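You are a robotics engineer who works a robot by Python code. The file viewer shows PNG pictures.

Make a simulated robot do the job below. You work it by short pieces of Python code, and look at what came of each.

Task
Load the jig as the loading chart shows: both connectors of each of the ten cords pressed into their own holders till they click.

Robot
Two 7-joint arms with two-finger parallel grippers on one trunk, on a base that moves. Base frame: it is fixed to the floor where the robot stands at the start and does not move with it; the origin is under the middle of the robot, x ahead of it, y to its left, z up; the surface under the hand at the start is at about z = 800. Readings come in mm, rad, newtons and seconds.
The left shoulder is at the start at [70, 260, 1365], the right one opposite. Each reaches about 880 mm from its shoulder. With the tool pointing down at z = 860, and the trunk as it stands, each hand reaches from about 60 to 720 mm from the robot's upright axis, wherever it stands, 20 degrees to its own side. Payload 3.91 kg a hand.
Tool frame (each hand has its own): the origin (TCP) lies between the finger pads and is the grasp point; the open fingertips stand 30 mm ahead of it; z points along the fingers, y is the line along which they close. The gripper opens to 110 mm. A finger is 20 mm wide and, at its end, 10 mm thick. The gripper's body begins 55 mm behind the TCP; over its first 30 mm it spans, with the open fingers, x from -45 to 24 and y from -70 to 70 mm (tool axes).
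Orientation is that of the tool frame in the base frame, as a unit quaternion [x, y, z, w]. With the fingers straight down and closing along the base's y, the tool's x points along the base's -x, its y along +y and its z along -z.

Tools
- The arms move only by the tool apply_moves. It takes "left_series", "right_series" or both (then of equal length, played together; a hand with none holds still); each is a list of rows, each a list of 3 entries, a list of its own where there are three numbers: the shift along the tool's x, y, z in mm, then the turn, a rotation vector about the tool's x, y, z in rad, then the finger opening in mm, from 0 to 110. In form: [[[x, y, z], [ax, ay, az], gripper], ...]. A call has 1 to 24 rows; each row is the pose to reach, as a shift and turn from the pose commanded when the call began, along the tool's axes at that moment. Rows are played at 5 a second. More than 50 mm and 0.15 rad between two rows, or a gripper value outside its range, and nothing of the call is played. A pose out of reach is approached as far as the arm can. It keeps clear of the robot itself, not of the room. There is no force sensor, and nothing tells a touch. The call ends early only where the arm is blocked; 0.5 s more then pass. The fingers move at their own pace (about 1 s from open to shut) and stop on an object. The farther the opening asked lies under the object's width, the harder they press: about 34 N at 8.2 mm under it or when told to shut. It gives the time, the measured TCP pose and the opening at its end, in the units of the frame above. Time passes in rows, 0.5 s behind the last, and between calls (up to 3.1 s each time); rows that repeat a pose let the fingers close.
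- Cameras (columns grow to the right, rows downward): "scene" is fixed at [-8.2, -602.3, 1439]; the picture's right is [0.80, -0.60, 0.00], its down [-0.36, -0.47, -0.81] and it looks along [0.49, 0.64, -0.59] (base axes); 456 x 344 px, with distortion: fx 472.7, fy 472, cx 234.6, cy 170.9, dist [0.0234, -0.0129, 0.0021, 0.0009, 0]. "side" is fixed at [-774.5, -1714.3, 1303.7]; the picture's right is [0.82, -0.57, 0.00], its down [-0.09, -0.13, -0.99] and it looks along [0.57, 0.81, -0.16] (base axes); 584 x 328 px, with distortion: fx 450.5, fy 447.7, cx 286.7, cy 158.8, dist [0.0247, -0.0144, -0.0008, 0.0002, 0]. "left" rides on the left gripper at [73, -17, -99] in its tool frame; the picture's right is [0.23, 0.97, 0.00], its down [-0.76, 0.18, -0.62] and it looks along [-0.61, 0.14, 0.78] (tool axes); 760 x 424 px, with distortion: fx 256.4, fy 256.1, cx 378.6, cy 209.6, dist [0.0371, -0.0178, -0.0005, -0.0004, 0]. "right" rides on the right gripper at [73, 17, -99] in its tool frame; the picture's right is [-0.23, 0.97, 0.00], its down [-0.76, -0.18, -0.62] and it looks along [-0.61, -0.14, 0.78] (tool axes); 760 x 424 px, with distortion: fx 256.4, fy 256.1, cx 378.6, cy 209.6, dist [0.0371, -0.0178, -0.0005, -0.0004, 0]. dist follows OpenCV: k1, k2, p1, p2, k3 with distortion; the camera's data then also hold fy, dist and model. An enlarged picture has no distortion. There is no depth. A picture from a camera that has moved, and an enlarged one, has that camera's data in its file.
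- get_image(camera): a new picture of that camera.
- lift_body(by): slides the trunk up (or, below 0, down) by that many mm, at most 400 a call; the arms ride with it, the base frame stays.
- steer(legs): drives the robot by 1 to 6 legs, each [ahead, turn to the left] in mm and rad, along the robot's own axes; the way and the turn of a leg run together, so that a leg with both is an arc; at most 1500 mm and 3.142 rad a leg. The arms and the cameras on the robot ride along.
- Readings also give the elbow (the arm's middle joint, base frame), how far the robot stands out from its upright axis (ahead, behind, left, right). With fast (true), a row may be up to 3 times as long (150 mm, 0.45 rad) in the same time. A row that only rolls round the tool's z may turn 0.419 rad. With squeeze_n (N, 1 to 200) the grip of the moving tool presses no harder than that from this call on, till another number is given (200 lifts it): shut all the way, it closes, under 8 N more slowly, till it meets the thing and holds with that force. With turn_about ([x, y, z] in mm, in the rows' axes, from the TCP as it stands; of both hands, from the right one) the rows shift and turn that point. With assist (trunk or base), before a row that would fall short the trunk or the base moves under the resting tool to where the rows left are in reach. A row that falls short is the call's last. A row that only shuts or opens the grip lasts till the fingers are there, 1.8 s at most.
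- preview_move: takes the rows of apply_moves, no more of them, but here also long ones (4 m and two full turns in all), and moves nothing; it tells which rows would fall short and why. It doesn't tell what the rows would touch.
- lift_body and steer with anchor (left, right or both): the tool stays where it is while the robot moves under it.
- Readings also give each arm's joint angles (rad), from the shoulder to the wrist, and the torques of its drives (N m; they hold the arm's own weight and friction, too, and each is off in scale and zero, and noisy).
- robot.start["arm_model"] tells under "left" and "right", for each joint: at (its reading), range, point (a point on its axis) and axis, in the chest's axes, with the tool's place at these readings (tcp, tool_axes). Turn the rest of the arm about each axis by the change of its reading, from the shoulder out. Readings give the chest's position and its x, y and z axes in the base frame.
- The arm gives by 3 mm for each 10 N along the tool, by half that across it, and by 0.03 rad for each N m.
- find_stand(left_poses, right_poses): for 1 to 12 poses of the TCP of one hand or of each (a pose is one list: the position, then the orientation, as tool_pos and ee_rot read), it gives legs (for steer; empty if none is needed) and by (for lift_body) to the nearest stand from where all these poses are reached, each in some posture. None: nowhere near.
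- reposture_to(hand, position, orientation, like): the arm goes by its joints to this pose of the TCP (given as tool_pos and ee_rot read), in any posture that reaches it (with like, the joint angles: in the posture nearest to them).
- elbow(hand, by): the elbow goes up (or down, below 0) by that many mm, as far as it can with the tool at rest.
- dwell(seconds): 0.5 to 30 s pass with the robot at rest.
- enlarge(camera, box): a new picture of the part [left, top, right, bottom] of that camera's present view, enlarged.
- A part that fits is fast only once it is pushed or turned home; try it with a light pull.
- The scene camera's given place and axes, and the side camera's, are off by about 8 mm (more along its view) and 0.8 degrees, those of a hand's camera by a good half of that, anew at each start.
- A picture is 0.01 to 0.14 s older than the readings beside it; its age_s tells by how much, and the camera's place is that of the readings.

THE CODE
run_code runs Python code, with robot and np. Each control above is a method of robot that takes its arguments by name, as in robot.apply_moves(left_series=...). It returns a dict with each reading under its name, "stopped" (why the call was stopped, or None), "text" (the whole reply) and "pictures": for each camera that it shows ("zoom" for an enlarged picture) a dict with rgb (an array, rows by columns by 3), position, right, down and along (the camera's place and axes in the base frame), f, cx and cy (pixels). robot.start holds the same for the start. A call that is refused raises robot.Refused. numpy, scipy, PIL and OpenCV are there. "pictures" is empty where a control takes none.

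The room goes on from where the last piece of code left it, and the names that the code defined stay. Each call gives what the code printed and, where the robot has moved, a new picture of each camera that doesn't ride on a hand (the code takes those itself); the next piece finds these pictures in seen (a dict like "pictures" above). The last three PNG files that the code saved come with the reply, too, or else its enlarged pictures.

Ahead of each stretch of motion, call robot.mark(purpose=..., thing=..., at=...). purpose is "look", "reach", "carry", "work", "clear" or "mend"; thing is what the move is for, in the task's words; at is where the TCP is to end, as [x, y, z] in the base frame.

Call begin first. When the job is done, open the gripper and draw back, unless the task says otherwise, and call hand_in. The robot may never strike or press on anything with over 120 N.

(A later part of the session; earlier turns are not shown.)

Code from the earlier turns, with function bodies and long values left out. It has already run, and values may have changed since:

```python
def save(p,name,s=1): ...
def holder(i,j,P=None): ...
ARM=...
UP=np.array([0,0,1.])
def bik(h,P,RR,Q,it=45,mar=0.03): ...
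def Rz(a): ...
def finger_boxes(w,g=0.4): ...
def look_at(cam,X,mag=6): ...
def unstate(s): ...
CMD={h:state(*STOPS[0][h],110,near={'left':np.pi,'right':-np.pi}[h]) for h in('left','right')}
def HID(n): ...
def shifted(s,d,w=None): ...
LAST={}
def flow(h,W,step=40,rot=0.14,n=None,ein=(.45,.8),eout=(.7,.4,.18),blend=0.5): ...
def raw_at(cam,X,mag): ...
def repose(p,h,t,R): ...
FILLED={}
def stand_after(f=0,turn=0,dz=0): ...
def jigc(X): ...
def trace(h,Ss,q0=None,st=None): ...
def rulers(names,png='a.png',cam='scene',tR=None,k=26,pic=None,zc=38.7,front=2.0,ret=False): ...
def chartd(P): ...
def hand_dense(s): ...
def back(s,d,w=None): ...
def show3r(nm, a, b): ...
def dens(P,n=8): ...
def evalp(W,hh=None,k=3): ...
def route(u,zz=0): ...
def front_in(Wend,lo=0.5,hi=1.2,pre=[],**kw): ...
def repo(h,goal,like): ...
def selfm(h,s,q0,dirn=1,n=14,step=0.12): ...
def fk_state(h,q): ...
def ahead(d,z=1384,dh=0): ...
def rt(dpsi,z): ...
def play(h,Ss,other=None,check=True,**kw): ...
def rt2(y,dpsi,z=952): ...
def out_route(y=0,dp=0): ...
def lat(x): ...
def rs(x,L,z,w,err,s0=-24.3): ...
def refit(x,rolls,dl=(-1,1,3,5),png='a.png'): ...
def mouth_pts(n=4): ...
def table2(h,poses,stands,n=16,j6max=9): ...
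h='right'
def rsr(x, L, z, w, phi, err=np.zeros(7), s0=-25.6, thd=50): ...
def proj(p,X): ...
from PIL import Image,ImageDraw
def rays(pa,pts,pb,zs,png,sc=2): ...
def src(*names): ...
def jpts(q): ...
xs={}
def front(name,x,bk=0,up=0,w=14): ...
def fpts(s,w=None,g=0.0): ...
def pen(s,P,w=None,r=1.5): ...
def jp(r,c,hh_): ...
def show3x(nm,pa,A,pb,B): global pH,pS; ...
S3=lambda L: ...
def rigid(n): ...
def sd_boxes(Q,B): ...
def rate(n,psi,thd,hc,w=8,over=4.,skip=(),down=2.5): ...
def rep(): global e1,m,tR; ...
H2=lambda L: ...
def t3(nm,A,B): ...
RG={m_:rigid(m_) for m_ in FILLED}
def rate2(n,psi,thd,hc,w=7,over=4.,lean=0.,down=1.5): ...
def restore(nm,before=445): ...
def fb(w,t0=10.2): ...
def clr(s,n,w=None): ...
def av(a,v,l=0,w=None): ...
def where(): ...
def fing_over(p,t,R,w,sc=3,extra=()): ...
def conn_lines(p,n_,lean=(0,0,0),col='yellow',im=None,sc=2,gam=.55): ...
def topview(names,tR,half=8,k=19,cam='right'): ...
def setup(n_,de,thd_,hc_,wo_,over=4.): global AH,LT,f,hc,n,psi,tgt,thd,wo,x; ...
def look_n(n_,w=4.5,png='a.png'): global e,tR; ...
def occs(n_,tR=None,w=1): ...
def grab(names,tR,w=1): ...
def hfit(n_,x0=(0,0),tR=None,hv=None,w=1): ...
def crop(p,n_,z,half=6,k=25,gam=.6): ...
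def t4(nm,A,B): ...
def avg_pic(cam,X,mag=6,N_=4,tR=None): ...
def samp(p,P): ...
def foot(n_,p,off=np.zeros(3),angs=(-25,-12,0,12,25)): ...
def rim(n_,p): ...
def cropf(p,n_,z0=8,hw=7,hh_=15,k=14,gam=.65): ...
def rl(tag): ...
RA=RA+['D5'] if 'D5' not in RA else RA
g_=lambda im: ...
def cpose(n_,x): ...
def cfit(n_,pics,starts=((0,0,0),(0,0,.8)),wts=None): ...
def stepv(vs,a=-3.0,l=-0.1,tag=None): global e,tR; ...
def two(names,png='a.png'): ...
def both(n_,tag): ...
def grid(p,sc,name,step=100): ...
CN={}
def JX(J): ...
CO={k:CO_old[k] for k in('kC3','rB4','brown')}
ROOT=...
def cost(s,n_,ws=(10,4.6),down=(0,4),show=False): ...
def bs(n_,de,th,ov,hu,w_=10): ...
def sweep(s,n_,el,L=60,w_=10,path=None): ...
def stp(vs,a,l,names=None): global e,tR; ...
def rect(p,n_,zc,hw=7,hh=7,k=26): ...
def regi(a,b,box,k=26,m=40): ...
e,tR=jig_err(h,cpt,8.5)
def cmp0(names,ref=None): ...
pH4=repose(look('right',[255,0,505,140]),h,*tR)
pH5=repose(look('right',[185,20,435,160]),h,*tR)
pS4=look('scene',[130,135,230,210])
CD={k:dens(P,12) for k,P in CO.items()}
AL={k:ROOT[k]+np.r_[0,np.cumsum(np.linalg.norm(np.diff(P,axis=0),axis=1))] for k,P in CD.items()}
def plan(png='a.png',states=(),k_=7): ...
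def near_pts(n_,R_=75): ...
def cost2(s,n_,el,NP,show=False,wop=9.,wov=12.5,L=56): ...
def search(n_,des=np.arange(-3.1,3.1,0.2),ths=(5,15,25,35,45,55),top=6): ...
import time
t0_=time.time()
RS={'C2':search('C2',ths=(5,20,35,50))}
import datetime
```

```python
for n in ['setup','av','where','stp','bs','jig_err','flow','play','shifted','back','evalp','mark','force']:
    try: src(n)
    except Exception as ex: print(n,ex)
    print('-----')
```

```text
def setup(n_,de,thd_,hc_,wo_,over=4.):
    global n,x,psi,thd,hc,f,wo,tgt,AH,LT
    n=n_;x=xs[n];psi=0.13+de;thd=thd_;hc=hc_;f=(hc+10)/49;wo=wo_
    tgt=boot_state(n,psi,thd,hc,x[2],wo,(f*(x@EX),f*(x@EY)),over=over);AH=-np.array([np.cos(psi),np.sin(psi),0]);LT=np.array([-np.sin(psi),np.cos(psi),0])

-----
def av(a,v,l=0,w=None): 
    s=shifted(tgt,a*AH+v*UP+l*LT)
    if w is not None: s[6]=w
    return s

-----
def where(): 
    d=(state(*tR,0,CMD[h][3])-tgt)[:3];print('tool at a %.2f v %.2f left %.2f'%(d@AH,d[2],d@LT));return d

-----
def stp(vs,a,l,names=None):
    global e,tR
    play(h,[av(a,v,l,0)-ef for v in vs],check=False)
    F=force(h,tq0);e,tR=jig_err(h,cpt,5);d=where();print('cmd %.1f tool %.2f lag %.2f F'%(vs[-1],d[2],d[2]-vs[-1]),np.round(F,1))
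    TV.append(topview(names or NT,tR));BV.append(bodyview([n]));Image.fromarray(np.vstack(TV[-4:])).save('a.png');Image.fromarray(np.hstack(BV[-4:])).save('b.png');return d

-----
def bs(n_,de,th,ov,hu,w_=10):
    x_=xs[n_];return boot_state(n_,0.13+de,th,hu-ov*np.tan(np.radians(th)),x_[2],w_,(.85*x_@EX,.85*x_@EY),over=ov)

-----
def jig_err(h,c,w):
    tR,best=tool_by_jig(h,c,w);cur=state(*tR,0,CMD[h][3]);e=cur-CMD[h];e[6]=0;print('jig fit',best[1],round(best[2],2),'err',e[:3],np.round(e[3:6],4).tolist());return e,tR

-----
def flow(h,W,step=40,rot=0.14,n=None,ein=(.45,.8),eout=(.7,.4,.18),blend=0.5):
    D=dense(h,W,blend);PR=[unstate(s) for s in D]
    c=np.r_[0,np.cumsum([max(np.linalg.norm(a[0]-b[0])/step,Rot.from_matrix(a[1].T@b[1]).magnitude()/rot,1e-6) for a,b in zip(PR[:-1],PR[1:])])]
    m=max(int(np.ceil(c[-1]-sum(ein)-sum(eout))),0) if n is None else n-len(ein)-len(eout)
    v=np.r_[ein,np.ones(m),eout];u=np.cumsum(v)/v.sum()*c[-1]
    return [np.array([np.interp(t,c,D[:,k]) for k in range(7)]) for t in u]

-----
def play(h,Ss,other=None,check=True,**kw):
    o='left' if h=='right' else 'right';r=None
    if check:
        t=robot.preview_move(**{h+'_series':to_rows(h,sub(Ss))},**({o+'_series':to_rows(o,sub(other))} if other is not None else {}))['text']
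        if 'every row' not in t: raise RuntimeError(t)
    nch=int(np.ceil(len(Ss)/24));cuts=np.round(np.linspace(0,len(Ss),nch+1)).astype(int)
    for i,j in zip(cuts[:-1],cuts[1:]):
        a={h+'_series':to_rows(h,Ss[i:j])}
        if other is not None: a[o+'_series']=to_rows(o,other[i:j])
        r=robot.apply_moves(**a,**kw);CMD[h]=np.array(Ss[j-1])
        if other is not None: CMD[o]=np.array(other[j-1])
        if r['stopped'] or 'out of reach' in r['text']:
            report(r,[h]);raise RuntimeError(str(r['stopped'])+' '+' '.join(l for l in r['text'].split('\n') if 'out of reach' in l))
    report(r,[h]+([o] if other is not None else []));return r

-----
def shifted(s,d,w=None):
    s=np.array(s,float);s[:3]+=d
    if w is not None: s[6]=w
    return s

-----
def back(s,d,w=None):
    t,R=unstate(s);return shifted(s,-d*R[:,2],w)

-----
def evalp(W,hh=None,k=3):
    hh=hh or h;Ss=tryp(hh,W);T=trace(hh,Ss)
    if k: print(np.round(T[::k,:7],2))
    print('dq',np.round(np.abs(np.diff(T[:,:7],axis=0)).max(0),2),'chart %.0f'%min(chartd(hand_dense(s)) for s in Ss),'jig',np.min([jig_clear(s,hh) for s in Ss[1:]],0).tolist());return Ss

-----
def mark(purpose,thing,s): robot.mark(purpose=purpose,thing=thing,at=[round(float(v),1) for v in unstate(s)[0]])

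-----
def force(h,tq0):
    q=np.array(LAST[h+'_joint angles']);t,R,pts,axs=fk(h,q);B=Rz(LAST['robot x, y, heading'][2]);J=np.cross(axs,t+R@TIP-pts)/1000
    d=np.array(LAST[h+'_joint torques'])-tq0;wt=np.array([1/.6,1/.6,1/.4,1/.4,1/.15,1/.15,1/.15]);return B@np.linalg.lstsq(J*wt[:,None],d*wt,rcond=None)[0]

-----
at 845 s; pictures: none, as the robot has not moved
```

```python
for n in ['rulers','topview','bodyview','two','both','solve_top','cmp0','look','look_at','save','trace','cost','sweep','cost2','near_pts','search','clr','plan','chartd','hand_dense']:
    try: src(n)
    except Exception as ex: print(n,ex)
    print('-----')
```

```text
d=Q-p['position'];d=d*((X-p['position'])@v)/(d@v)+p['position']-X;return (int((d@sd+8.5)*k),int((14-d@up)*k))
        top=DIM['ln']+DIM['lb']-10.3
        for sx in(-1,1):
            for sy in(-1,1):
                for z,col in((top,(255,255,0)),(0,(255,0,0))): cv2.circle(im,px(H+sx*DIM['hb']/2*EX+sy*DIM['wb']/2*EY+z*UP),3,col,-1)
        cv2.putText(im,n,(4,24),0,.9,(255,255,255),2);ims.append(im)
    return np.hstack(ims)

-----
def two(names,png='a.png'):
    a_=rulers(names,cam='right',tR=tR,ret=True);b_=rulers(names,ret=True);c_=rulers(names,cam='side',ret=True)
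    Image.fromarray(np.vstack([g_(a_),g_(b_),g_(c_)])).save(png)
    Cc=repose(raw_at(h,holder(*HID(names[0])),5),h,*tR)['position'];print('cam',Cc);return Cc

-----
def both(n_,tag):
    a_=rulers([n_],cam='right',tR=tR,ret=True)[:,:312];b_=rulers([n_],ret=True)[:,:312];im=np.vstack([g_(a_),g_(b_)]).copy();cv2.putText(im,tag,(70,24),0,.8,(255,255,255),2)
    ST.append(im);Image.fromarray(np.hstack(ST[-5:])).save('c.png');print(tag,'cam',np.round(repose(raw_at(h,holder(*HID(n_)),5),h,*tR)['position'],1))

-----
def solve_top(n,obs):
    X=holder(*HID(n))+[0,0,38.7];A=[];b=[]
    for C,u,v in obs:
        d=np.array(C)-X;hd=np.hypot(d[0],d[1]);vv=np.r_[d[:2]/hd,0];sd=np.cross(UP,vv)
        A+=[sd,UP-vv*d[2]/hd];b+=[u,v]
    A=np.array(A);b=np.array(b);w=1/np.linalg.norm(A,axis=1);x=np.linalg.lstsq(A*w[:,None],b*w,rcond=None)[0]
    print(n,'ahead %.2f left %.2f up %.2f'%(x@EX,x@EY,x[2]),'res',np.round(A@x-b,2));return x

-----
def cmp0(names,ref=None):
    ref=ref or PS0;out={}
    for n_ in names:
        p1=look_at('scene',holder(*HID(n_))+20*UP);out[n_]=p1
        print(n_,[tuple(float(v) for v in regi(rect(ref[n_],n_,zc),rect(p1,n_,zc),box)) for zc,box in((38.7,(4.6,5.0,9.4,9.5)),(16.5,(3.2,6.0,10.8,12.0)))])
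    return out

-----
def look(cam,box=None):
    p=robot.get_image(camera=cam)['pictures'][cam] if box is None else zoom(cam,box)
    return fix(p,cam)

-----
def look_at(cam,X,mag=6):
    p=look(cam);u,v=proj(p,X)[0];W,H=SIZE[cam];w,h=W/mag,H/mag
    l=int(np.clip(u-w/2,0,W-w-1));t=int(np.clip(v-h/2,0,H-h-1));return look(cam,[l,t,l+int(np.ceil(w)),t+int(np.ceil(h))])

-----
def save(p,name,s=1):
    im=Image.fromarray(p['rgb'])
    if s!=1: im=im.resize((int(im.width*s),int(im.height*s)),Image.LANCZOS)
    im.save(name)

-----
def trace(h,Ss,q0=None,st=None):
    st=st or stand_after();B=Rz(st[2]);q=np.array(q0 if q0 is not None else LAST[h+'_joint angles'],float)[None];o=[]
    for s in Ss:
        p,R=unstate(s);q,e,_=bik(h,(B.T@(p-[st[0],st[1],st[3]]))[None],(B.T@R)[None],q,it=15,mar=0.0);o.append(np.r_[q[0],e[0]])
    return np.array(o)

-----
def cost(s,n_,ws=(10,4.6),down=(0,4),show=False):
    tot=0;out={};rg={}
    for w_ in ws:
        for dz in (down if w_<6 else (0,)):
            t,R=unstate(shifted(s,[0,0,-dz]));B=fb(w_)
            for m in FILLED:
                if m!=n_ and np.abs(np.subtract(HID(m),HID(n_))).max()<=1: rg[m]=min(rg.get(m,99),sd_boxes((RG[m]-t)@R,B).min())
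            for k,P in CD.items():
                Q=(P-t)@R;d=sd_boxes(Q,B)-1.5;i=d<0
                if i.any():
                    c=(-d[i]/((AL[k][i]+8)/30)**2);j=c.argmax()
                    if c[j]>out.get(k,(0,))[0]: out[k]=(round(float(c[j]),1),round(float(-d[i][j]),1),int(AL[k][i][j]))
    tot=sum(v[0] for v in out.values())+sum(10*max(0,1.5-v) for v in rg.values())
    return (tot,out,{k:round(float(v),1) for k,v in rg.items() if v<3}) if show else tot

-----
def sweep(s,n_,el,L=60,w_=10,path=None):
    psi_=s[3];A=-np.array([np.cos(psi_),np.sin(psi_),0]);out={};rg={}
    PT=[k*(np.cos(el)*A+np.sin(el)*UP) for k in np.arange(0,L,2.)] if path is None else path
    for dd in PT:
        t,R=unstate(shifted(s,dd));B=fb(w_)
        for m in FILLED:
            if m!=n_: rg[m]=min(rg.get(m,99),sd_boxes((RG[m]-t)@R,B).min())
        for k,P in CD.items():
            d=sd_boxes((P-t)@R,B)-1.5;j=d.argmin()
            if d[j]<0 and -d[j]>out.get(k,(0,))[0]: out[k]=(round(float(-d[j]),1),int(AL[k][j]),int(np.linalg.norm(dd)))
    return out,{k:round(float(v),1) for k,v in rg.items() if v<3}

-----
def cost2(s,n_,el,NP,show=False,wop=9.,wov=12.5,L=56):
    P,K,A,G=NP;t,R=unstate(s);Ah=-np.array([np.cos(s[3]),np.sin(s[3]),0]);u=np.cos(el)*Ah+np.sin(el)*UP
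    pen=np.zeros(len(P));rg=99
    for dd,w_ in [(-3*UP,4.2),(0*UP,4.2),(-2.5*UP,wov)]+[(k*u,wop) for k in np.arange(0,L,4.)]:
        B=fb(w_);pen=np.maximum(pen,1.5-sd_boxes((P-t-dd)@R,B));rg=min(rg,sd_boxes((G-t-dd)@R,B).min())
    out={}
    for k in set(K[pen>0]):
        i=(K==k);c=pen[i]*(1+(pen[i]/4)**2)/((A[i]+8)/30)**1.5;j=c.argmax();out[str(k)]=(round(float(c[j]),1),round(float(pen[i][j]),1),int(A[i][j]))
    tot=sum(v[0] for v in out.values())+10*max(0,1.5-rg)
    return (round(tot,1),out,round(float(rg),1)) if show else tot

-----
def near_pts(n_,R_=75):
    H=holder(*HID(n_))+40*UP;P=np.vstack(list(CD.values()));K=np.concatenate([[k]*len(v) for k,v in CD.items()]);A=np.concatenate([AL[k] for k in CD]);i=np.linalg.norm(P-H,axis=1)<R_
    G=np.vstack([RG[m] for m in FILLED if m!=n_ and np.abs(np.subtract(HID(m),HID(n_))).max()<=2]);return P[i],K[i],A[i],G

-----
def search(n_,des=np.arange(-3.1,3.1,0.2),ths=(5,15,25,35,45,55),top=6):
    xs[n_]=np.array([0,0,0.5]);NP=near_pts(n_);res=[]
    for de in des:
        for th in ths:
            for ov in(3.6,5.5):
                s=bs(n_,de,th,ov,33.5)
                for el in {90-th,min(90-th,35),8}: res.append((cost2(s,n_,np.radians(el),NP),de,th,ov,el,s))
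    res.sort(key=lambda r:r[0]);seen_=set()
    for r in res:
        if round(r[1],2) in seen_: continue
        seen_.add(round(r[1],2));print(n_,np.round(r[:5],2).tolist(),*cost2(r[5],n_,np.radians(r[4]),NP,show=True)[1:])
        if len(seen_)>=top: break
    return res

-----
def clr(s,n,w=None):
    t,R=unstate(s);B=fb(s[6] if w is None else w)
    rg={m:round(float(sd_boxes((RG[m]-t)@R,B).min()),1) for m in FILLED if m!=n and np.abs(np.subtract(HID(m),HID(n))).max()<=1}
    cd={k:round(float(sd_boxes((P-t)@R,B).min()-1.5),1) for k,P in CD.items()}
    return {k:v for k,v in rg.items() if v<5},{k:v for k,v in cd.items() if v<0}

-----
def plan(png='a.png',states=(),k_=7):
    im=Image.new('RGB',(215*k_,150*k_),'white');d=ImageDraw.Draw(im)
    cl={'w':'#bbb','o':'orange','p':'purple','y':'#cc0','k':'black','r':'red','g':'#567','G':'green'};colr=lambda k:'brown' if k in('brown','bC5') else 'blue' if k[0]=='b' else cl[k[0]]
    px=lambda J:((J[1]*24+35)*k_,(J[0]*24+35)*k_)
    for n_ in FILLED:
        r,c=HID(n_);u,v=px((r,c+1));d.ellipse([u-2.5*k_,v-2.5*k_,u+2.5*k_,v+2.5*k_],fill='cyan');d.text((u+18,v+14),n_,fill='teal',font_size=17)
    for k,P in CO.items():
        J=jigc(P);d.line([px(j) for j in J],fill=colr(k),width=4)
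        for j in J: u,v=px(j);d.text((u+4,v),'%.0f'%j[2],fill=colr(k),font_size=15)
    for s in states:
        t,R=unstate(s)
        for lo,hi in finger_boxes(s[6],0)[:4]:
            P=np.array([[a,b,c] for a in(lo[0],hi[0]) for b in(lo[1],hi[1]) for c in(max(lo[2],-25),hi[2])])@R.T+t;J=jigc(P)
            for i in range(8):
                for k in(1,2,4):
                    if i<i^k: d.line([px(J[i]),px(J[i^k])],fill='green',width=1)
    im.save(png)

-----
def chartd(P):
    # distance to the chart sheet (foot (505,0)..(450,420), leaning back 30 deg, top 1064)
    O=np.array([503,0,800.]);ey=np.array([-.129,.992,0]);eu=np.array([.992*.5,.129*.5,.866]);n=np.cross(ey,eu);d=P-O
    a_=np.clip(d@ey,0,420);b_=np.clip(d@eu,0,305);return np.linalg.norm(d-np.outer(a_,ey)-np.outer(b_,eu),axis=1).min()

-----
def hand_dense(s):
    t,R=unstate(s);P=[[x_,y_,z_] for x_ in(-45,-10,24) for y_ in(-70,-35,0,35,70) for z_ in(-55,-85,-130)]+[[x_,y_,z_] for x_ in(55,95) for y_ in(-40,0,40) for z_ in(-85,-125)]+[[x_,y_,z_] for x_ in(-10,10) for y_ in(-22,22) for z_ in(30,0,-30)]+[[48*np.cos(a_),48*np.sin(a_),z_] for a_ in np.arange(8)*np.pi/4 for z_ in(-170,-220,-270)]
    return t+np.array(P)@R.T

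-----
at 845 s; pictures: none, as the robot has not moved
```

```python
for n_ in ['rulers','topview','tool_by_jig','boot_state','fb','tryp','dense']:
    try: src(n_)
    except Exception as ex: print(n_,ex)
    print('-----')
pS=look_at('scene',holder(*HID('C3'))+30*UP,mag=3.2);save(pS,'a.png',2)
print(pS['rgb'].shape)
plan('b.png')
```

```text
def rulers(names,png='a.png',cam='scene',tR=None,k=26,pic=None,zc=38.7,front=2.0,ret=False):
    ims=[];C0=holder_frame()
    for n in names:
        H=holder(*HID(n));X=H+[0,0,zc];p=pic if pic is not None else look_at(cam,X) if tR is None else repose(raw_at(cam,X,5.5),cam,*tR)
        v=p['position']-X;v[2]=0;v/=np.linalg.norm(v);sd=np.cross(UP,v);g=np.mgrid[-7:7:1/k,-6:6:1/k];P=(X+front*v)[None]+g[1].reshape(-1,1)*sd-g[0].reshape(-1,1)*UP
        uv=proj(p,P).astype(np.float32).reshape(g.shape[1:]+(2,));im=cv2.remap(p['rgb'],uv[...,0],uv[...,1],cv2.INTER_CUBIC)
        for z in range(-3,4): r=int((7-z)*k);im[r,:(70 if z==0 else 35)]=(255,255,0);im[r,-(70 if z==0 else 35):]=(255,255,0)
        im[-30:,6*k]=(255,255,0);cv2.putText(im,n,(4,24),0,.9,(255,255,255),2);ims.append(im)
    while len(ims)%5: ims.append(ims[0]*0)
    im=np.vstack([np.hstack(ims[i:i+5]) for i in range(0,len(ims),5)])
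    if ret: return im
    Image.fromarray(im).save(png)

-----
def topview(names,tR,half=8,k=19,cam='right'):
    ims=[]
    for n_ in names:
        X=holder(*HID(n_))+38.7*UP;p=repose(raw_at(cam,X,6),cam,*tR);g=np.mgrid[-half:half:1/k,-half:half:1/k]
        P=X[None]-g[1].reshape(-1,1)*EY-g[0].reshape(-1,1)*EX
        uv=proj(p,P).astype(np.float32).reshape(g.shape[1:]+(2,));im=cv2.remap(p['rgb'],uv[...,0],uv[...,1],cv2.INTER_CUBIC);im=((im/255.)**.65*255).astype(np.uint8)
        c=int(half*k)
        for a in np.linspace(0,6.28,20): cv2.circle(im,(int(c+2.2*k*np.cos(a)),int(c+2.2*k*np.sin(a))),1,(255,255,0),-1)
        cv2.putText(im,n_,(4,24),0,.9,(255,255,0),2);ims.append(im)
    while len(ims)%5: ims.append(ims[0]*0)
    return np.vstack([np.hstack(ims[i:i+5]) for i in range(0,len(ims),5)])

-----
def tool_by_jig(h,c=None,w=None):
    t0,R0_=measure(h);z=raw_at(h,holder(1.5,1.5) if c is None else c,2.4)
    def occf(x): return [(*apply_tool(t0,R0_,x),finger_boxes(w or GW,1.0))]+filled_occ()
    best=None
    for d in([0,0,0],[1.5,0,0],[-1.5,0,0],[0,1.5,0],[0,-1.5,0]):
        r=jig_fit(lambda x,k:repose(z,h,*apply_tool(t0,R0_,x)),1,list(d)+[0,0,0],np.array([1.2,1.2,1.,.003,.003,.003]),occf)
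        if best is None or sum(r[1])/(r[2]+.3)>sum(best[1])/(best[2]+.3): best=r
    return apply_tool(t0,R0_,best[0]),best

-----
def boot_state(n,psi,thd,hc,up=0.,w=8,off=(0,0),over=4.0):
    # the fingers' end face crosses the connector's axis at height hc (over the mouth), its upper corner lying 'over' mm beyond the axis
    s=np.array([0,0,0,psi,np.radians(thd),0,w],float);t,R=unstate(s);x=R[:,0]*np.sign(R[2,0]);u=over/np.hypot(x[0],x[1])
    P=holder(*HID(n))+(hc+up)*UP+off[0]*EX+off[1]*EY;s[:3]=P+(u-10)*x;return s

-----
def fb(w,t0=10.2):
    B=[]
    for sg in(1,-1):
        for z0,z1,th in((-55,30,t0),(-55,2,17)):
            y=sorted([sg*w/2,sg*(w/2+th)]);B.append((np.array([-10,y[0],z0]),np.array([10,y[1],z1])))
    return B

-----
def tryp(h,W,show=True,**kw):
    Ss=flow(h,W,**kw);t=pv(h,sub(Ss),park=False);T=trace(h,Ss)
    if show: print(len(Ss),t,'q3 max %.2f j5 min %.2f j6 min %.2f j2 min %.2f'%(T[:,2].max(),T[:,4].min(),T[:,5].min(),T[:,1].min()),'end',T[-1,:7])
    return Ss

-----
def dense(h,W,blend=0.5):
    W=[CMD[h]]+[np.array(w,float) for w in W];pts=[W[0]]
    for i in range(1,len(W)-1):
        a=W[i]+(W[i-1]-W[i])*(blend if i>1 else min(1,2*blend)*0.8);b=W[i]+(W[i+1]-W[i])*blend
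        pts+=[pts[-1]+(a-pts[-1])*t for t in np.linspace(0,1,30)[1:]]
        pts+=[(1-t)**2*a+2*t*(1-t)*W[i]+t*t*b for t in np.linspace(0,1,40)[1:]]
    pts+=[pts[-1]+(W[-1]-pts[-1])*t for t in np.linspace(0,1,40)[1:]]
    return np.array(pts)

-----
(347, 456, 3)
at 845 s; pictures: a.png, b.png
```

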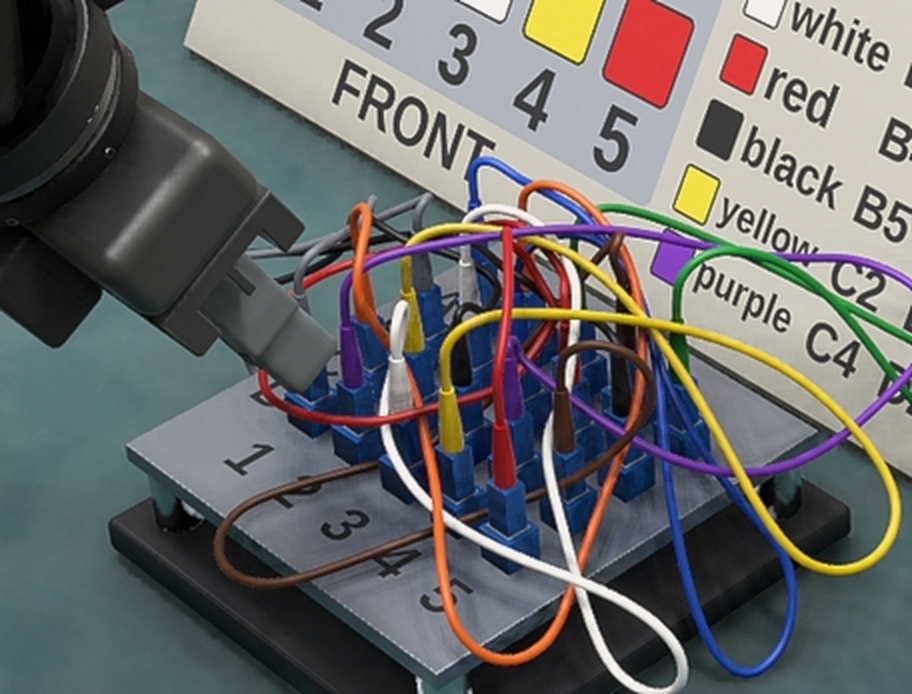

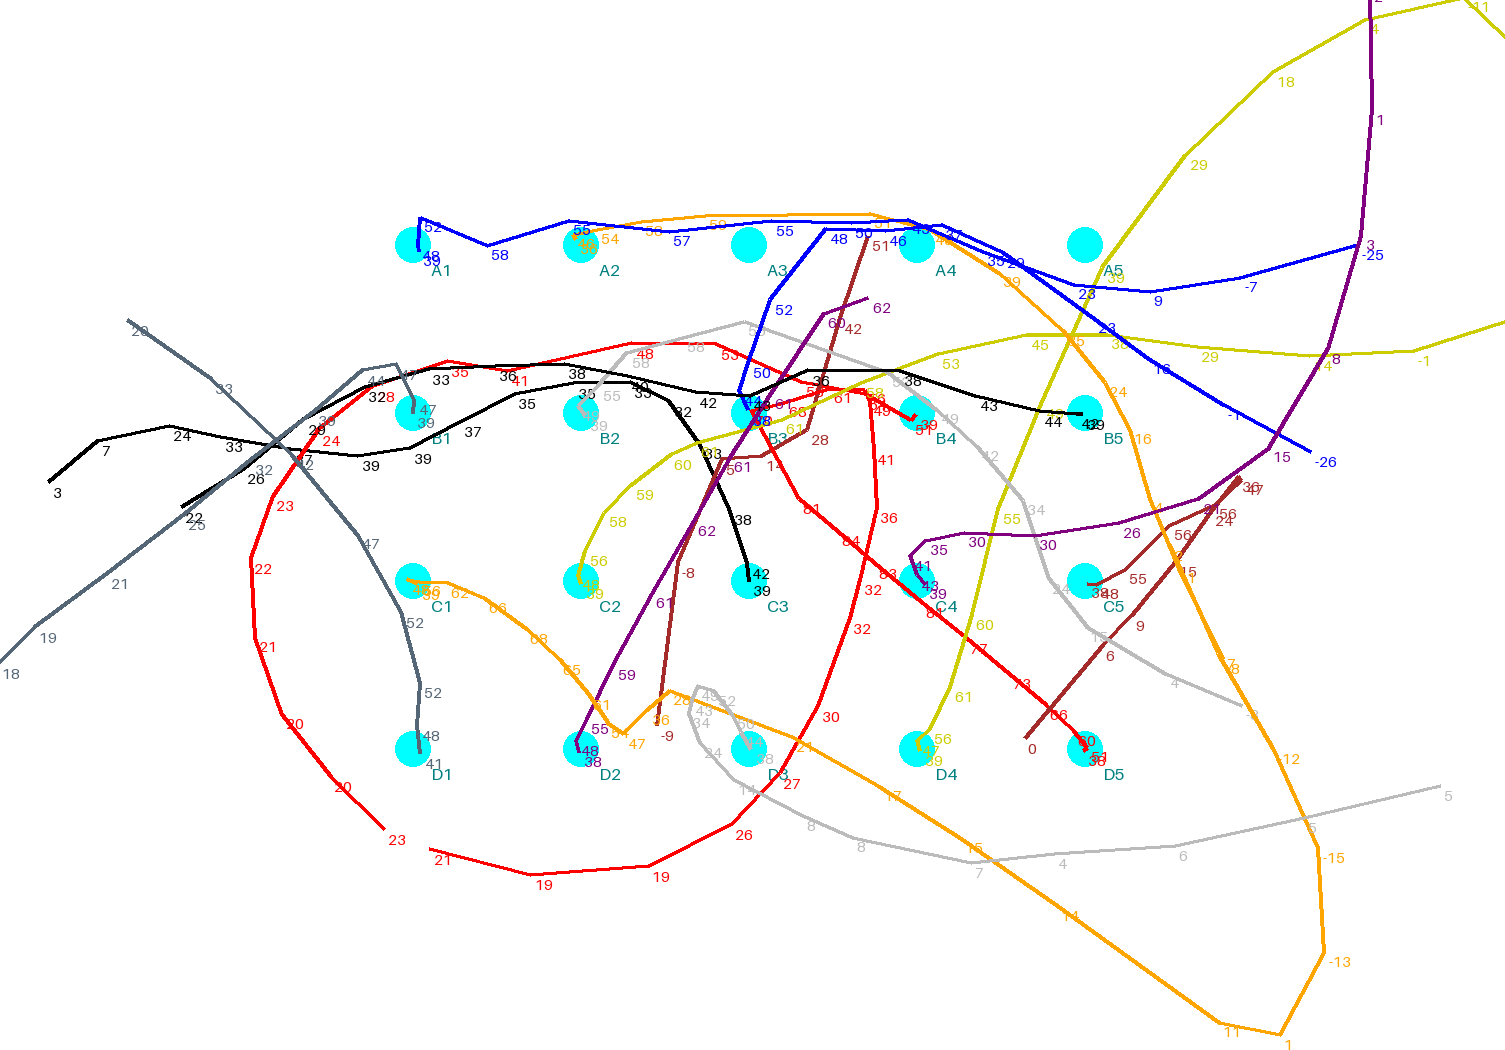

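```python
rulers(RA,'a.png')
pH=repose(raw_at(h,holder(*HID('C2'))+30*UP,2.4),h,*tR);save(pH,'b.png',2)
print(CMD[h],LAST['right_joint angles'])
print(robot.start['arm_model']['right'])
```

```text
[320.35  78.79 898.37   0.12   0.56   0.     8.6 ] [0.979, 1.045, -1.772, 1.953, -0.621, -1.019, -0.602]
{'at': [1.74847, 0.67597, -1.75022, 1.91812, -1.45997, 0.10716, 2.80649], 'range': [[-1.15192, 2.96706], [-0.40143, 2.56563], [-2.56563, 2.56563], [0.03491, 2.51327], [-1.46608, 1.46608], [-2.00713, 2.00713], [-3.00197, 3.00197]], 'point': [[69.7, -187.7, 0.1], [69.7, -260.0, 0.1], [156.9, -331.1, 15.8], [380.0, -473.0, 50.3], [487.6, -266.2, 28.1], [495.4, -268.9, -49.0], [495.4, -268.9, -104.0]], 'axis': [[0.0, -1.0, 0.0001], [0.1769, -0.0001, -0.9842], [0.7679, -0.6256, 0.138], [-0.0642, 0.1393, 0.9882], [0.939, -0.327, 0.1071], [0.3288, 0.9444, 0.0002], [0.0002, 0.0001, -1.0]], 'slides': [False, False, False, False, False, False, False], 'tcp': [495.5, -268.9, -239.0], 'tool_axes': [[-1.0, 0.0001, -0.0002], [0.0001, 1.0, 0.0001], [0.0002, 0.0001, -1.0]]}
at 845 s; pictures: a.png, b.png
```

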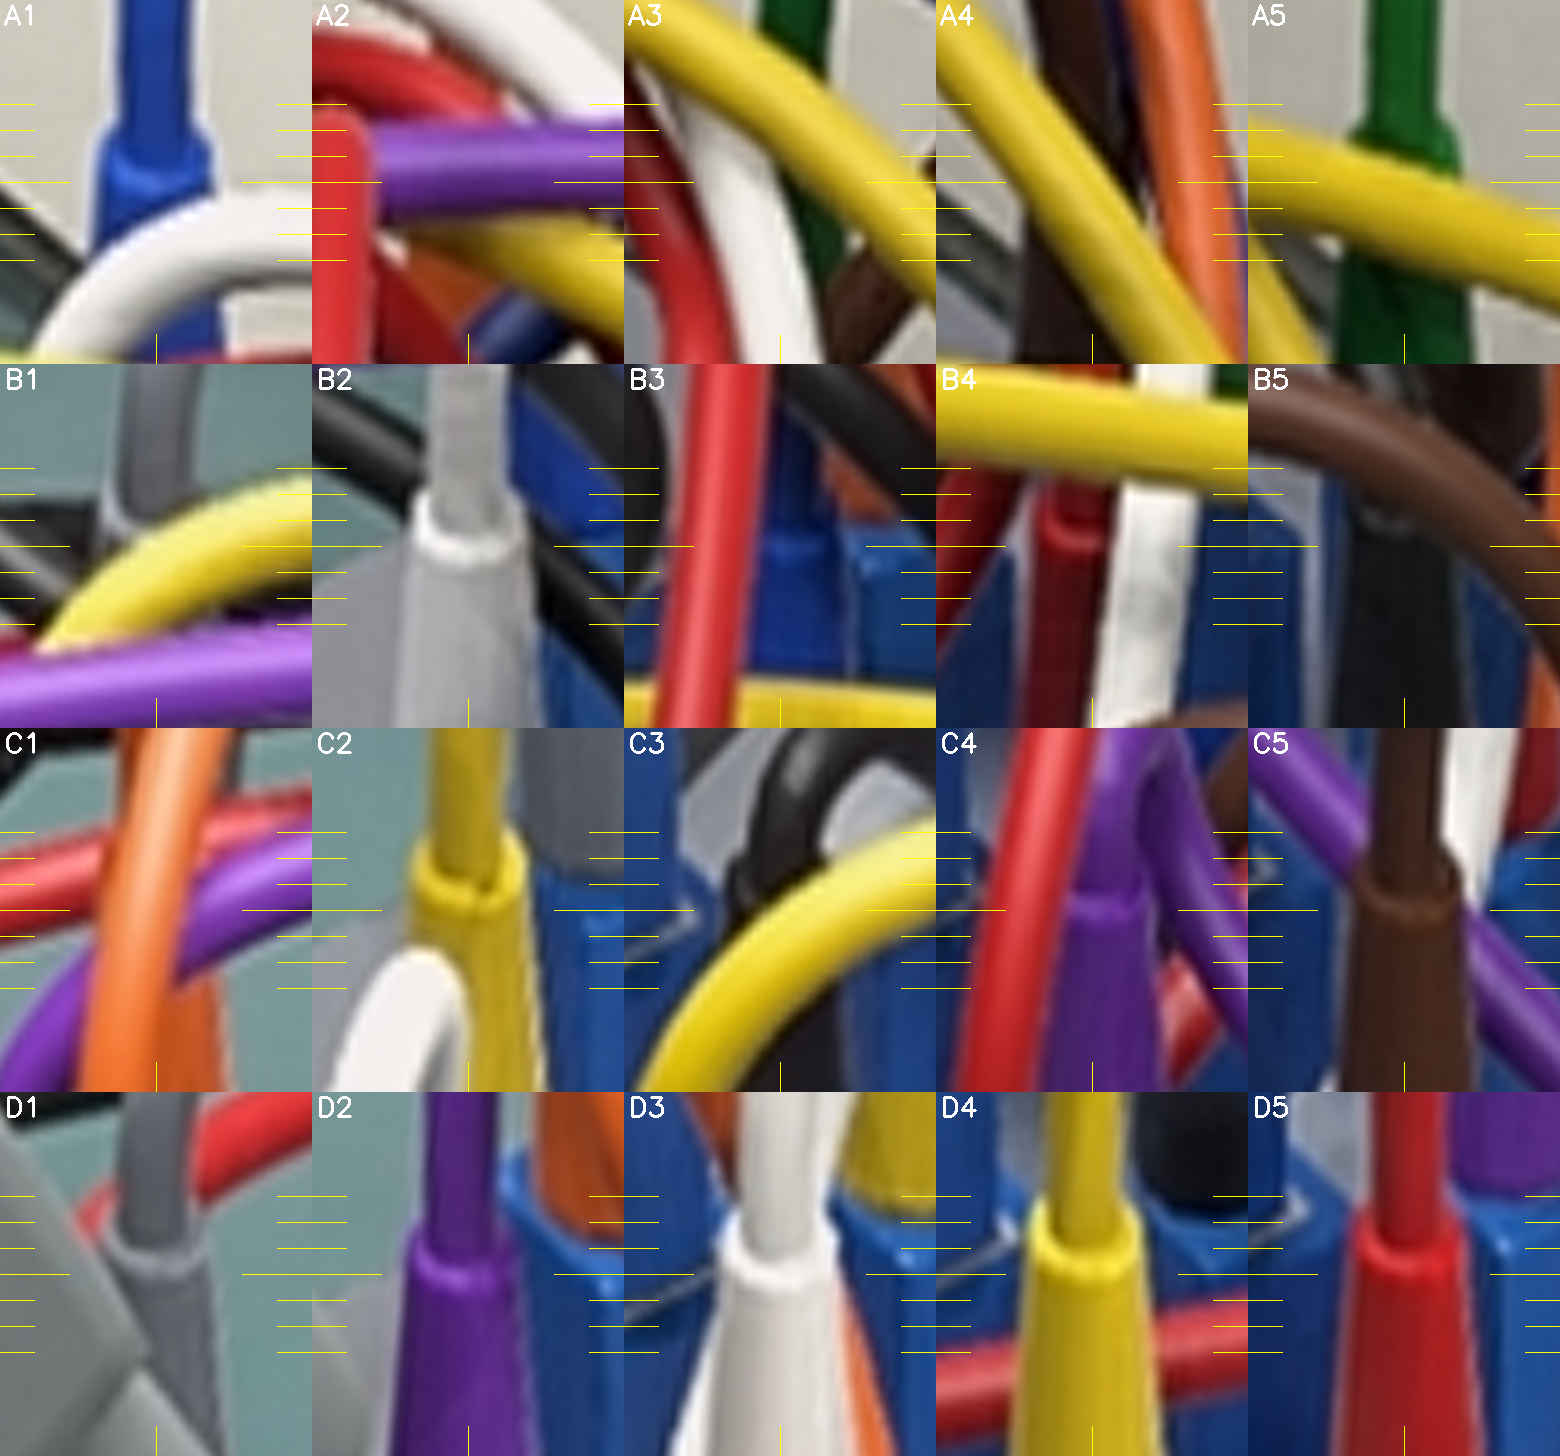

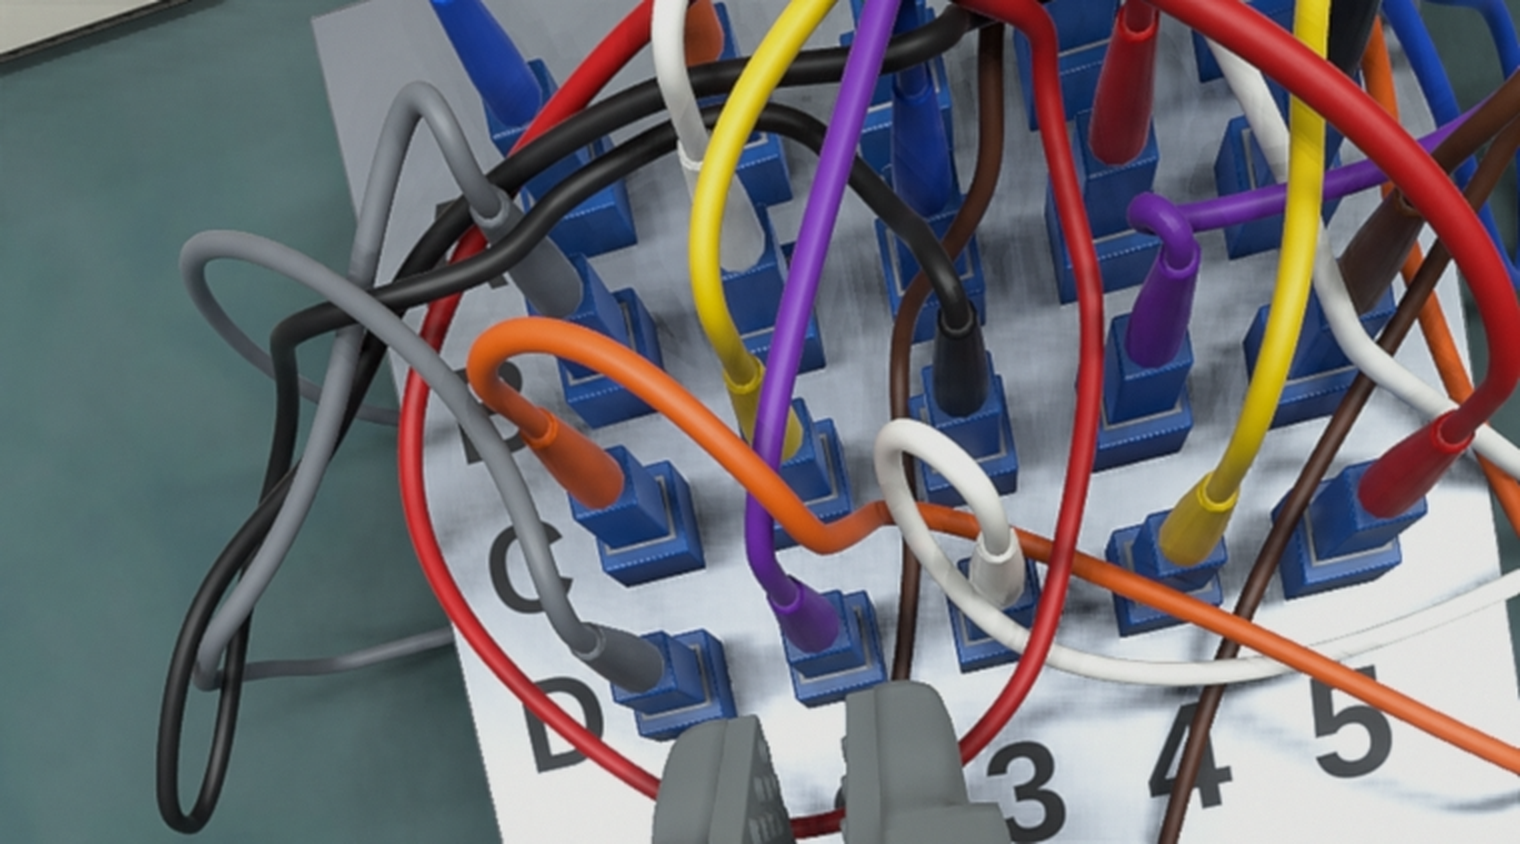

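```python
src('pv');src('bik');src('stand_after')
for n_ in ['C2','C1','B1','B5','D1','D4','D5','A3','A5']:
    if n_ not in xs: xs[n_]=np.array([0,0,.5])
    print(n_,xs[n_])
for n_,de,th,ov in [('C2',-1.5,20,5.5),('C1',-1.1,45,3.6),('B1',-1.35,55,3.6)]:
    s=bs(n_,de,th,ov,33.5);print(n_,s)
    try: evalp([shifted(CMD[h],[-10,0,50]),back(s,70),shifted(s,[0,0,-12])],k=0)
    except Exception as ex: print(ex)
```

```text
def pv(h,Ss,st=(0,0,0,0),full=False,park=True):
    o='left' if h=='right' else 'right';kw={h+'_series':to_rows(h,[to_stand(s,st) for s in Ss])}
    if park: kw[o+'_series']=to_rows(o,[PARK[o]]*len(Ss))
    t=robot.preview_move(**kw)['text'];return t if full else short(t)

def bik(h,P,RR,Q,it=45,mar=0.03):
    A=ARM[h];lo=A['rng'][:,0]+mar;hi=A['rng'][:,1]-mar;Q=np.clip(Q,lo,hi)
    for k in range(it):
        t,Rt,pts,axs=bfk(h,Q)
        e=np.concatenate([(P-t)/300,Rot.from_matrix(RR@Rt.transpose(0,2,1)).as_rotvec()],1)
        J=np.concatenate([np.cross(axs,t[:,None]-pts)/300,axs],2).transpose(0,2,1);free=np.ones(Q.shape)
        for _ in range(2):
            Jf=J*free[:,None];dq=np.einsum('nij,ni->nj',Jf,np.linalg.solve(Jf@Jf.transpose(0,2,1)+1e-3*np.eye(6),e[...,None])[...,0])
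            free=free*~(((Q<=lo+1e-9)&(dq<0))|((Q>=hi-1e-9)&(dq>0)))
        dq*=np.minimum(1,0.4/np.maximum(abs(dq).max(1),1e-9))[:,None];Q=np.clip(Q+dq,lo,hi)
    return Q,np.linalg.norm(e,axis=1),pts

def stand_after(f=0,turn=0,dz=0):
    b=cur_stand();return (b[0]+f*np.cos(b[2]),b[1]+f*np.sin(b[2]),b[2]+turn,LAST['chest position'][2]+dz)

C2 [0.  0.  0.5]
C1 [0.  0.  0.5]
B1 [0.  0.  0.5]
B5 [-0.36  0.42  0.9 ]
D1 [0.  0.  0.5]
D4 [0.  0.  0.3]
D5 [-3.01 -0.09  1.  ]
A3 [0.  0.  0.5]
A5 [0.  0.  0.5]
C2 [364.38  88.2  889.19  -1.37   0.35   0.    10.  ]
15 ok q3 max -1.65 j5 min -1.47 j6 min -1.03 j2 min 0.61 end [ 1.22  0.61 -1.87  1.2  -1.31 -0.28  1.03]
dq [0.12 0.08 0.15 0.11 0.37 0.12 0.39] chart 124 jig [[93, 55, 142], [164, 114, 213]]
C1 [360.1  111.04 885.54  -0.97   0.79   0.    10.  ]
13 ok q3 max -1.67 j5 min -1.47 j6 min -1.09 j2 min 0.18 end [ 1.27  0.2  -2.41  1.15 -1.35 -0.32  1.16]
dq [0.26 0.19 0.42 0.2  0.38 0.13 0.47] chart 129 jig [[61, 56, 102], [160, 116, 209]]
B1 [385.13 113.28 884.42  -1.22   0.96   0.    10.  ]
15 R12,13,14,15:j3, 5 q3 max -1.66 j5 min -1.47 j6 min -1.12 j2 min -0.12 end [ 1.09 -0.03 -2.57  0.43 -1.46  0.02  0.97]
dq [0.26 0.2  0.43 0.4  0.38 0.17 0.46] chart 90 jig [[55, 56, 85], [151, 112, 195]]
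at 845 s; pictures: scene, side
```

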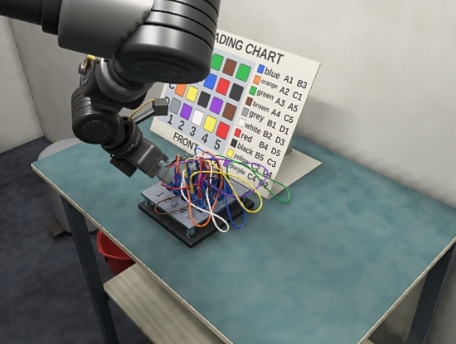

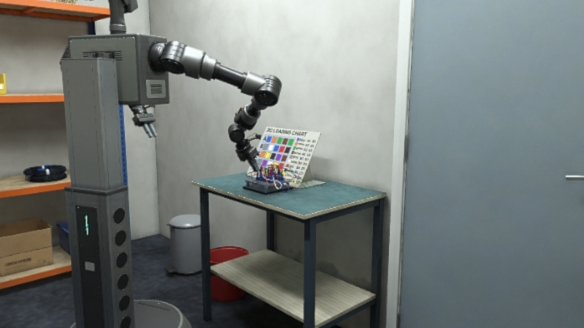

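```python
def margin(h,s,st,N=60,seed=0,q0=None):
    rng=np.random.default_rng(seed);A=ARM[h]['rng'];q0=np.array(LAST[h+'_joint angles']) if q0 is None else q0
    Q=np.clip(q0+rng.normal(0,.45,(N,7)),A[:,0],A[:,1]);B=Rz(st[2]);p,R=unstate(s)
    Q,e_,_=bik(h,np.repeat((B.T@(p-[st[0],st[1],st[3]]))[None],N,0),np.repeat((B.T@R)[None],N,0),Q,it=40,mar=0.0)
    ok=(e_<2e-3)&(Q[:,2]<0);m=np.minimum(Q-A[:,0],A[:,1]-Q).min(1);m[~ok]=-1;i=m.argmax();return round(float(m[i]),2),Q[i]
PO={'C2':bs('C2',-1.5,20,5.5,25),'C1':bs('C1',-1.1,45,3.6,25),'B1':bs('B1',-1.35,55,3.6,25),'D1':bs('D1',0,32,3.6,25),'D5':bs('D5',0,32,3.6,25),'B5':bs('B5',2.0,32,3.6,25),'A3':bs('A3',3.1,35,3.6,25),'A3n':bs('A3',-3.1,35,3.6,25),'A5':bs('A5',1.6,40,3.6,25)}
print(list(PO))
for f_ in(0,80,160):
    for dz in(0,-80,-160):
        st=stand_after(f_,0,dz);print(f_,dz,[margin(h,s,st)[0] for s in PO.values()])
print({k:v for k,v in LAST.items() if 'stand' in k or 'robot' in k})
```

```text
['C2', 'C1', 'B1', 'D1', 'D5', 'B5', 'A3', 'A3n', 'A5']
0 0 [0.31, 0.16, 0.18, 0.68, 0.66, 0.25, -1.0, -1.0, 0.58]
0 -80 [0.26, 0.07, -1.0, 0.47, 0.47, 0.21, -1.0, -1.0, 0.52]
0 -160 [0.21, 0.05, -1.0, 0.3, 0.29, 0.15, -1.0, -1.0, 0.5]
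80 0 [0.32, 0.07, 0.0, 0.47, 0.5, 0.19, -1.0, -1.0, 0.54]
80 -80 [0.25, 0.04, -1.0, 0.26, 0.28, 0.14, 0.0, 0.0, 0.48]
80 -160 [0.19, 0.02, -1.0, 0.06, 0.1, 0.12, 0.02, 0.02, 0.45]
160 0 [0.31, 0.02, -1.0, 0.35, 0.41, 0.14, 0.23, 0.23, 0.51]
160 -80 [0.22, -1.0, -1.0, 0.1, 0.17, 0.07, 0.2, 0.19, 0.42]
160 -160 [0.15, -1.0, -1.0, -1.0, -1.0, 0.39, 0.11, 0.1, 0.62]
{'robot x, y, heading': [-284.4, 189.5, 0.563], 'stands out': [538.0, 284.0, 598.0, 646.0]}
at 845 s; pictures: none, as the robot has not moved
```

```python
for k in('C2','C1','B1'): print(k,margin(h,PO[k],stand_after()))
for f_,tn in((0,0),(80,0),(0,-.2),(0,.2),(80,.2),(160,.2),(80,-.2)):
    for dz in(0,60,120):
        st=stand_after(f_,tn,dz);print(f_,tn,dz,[margin(h,s,st,N=40)[0] for s in PO.values()])
```

```text
C2 (0.31, array([ 1.36,  0.56, -2.17,  1.27, -1.15, -0.12,  1.15]))
C1 (0.16, array([ 0.47,  0.49, -0.87,  1.4 ,  0.06, -1.85, -1.08]))
B1 (0.18, array([ 0.77,  0.22, -0.69,  0.61, -1.11, -1.82,  0.05]))
0 0 0 [0.31, 0.16, 0.18, 0.68, 0.66, 0.25, -1.0, -1.0, 0.58]
0 0 60 [0.4, 0.38, 0.43, 0.85, 0.84, 0.31, -1.0, -1.0, 0.23]
0 0 120 [0.68, 0.65, -1.0, 1.06, 1.06, -1.0, -1.0, -1.0, -1.0]
80 0 0 [0.32, 0.07, 0.0, 0.47, 0.5, 0.19, -1.0, -1.0, 0.54]
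80 0 60 [0.39, 0.22, 0.14, 0.66, 0.69, 0.27, -1.0, -1.0, 0.6]
80 0 120 [0.52, 0.45, 0.46, 0.88, 0.91, 0.32, -1.0, -1.0, 0.26]
0 -0.2 0 [0.28, 0.28, 0.38, 0.82, 0.79, 0.18, -1.0, -1.0, 0.41]
0 -0.2 60 [0.54, 0.54, -1.0, 1.0, 0.96, -1.0, -1.0, -1.0, -1.0]
0 -0.2 120 [0.52, 0.29, -1.0, 0.99, 1.17, -1.0, -1.0, -1.0, -1.0]
0 0.2 0 [0.36, 0.13, 0.04, 0.56, 0.58, 0.27, -1.0, -1.0, 0.7]
0 0.2 60 [0.41, 0.28, 0.37, 0.74, 0.77, 0.41, -1.0, -1.0, 0.57]
0 0.2 120 [0.54, 0.57, 0.36, 0.96, 0.99, -1.0, -1.0, -1.0, -1.0]
80 0.2 0 [0.34, 0.08, 0.03, 0.4, 0.47, 0.21, 0.2, 0.18, 0.67]
80 0.2 60 [0.43, 0.2, 0.08, 0.6, 0.66, 0.32, -1.0, -1.0, 0.78]
80 0.2 120 [0.54, 0.4, 0.41, 0.82, 0.89, 0.48, -1.0, -1.0, 0.49]
160 0.2 0 [0.3, 0.02, 0.01, 0.31, 0.42, 0.14, 0.38, 0.35, 0.68]
160 0.2 60 [0.45, 0.16, 0.06, 0.53, 0.62, 0.3, 0.45, 0.43, 0.68]
160 0.2 120 [0.56, 0.32, 0.18, 0.75, 0.76, 0.43, 0.32, 0.3, 0.71]
80 -0.2 0 [0.31, 0.1, 0.04, 0.6, 0.59, 0.2, -1.0, -1.0, 0.5]
80 -0.2 60 [0.35, 0.28, 0.4, 0.77, 0.77, 0.22, -1.0, -1.0, 0.52]
80 -0.2 120 [0.59, 0.58, -1.0, 0.99, 0.99, -1.0, -1.0, -1.0, -1.0]
at 845 s; pictures: none, as the robot has not moved
```

```python
def tr2(W,st,start=None,k=3):
    old=CMD[h].copy()
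    if start is not None: CMD[h]=np.array(start)
    try: Ss=flow(h,W)
    finally: CMD[h]=old
    T=trace(h,Ss,st=st);print(np.round(T[::k],2));print(np.round(T[-1],2),'dq',np.round(np.abs(np.diff(T[:,:7],axis=0)).max(0),2));return T
for dz in(60,90):
    st=stand_after(0,0,dz);s0=shifted(CMD[h],[0,0,dz])
    W=[back(PO['C2'],70),PO['C2'],PO['C2'],back(PO['C2'],70),back(PO['C1'],60),PO['C1'],PO['C1'],back(PO['C1'],50),back(PO['B1'],50),PO['B1']]
    tr2(W,st,s0)
```

```text
[[ 0.98  1.02 -1.74  1.93 -0.73 -1.03 -0.47  0.  ]
 [ 0.99  0.83 -1.59  1.77 -1.31 -0.95  0.24  0.  ]
 [ 1.04  0.7  -1.58  1.54 -1.47 -0.76  0.63  0.  ]
 [ 1.08  0.62 -1.57  1.27 -1.46 -0.57  0.84  0.  ]
 [ 1.01  0.56 -1.55  0.97 -1.32 -0.48  0.8   0.  ]
 [ 1.19  0.39 -1.9   1.1  -1.46 -0.43  1.04  0.  ]
 [ 1.08  0.19 -2.16  0.85 -1.36 -0.5   0.94  0.  ]
 [ 0.95 -0.03 -1.28  0.05 -1.06 -1.2   0.15  0.  ]
 [ 0.86  0.05 -1.1   0.11 -0.61 -1.35 -0.26  0.  ]]
[ 0.86  0.05 -1.1   0.11 -0.61 -1.35 -0.26  0.  ] dq [0.13 0.14 0.88 0.56 0.4  0.79 0.77]
[[ 0.98  1.01 -1.75  1.93 -0.72 -1.03 -0.48  0.  ]
 [ 0.97  0.82 -1.59  1.74 -1.27 -0.96  0.21  0.  ]
 [ 0.98  0.69 -1.5   1.48 -1.44 -0.81  0.55  0.  ]
 [ 0.97  0.59 -1.43  1.17 -1.44 -0.67  0.72  0.  ]
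 [ 0.92  0.51 -1.42  0.82 -1.26 -0.56  0.64  0.  ]
 [ 1.06  0.37 -1.69  0.94 -1.46 -0.6   0.88  0.  ]
 [ 0.96  0.18 -1.94  0.64 -1.29 -0.68  0.71  0.  ]
 [ 0.86  0.01 -1.12  0.13 -0.72 -1.35 -0.15  0.  ]
 [ 0.78 -0.01 -0.99  0.03  0.   -1.32 -0.8   0.03]]
[ 0.78 -0.01 -0.99  0.03  0.   -1.32 -0.8   0.03] dq [0.1  0.19 0.8  0.43 0.72 0.72 0.77]
at 845 s; pictures: none, as the robot has not moved
```

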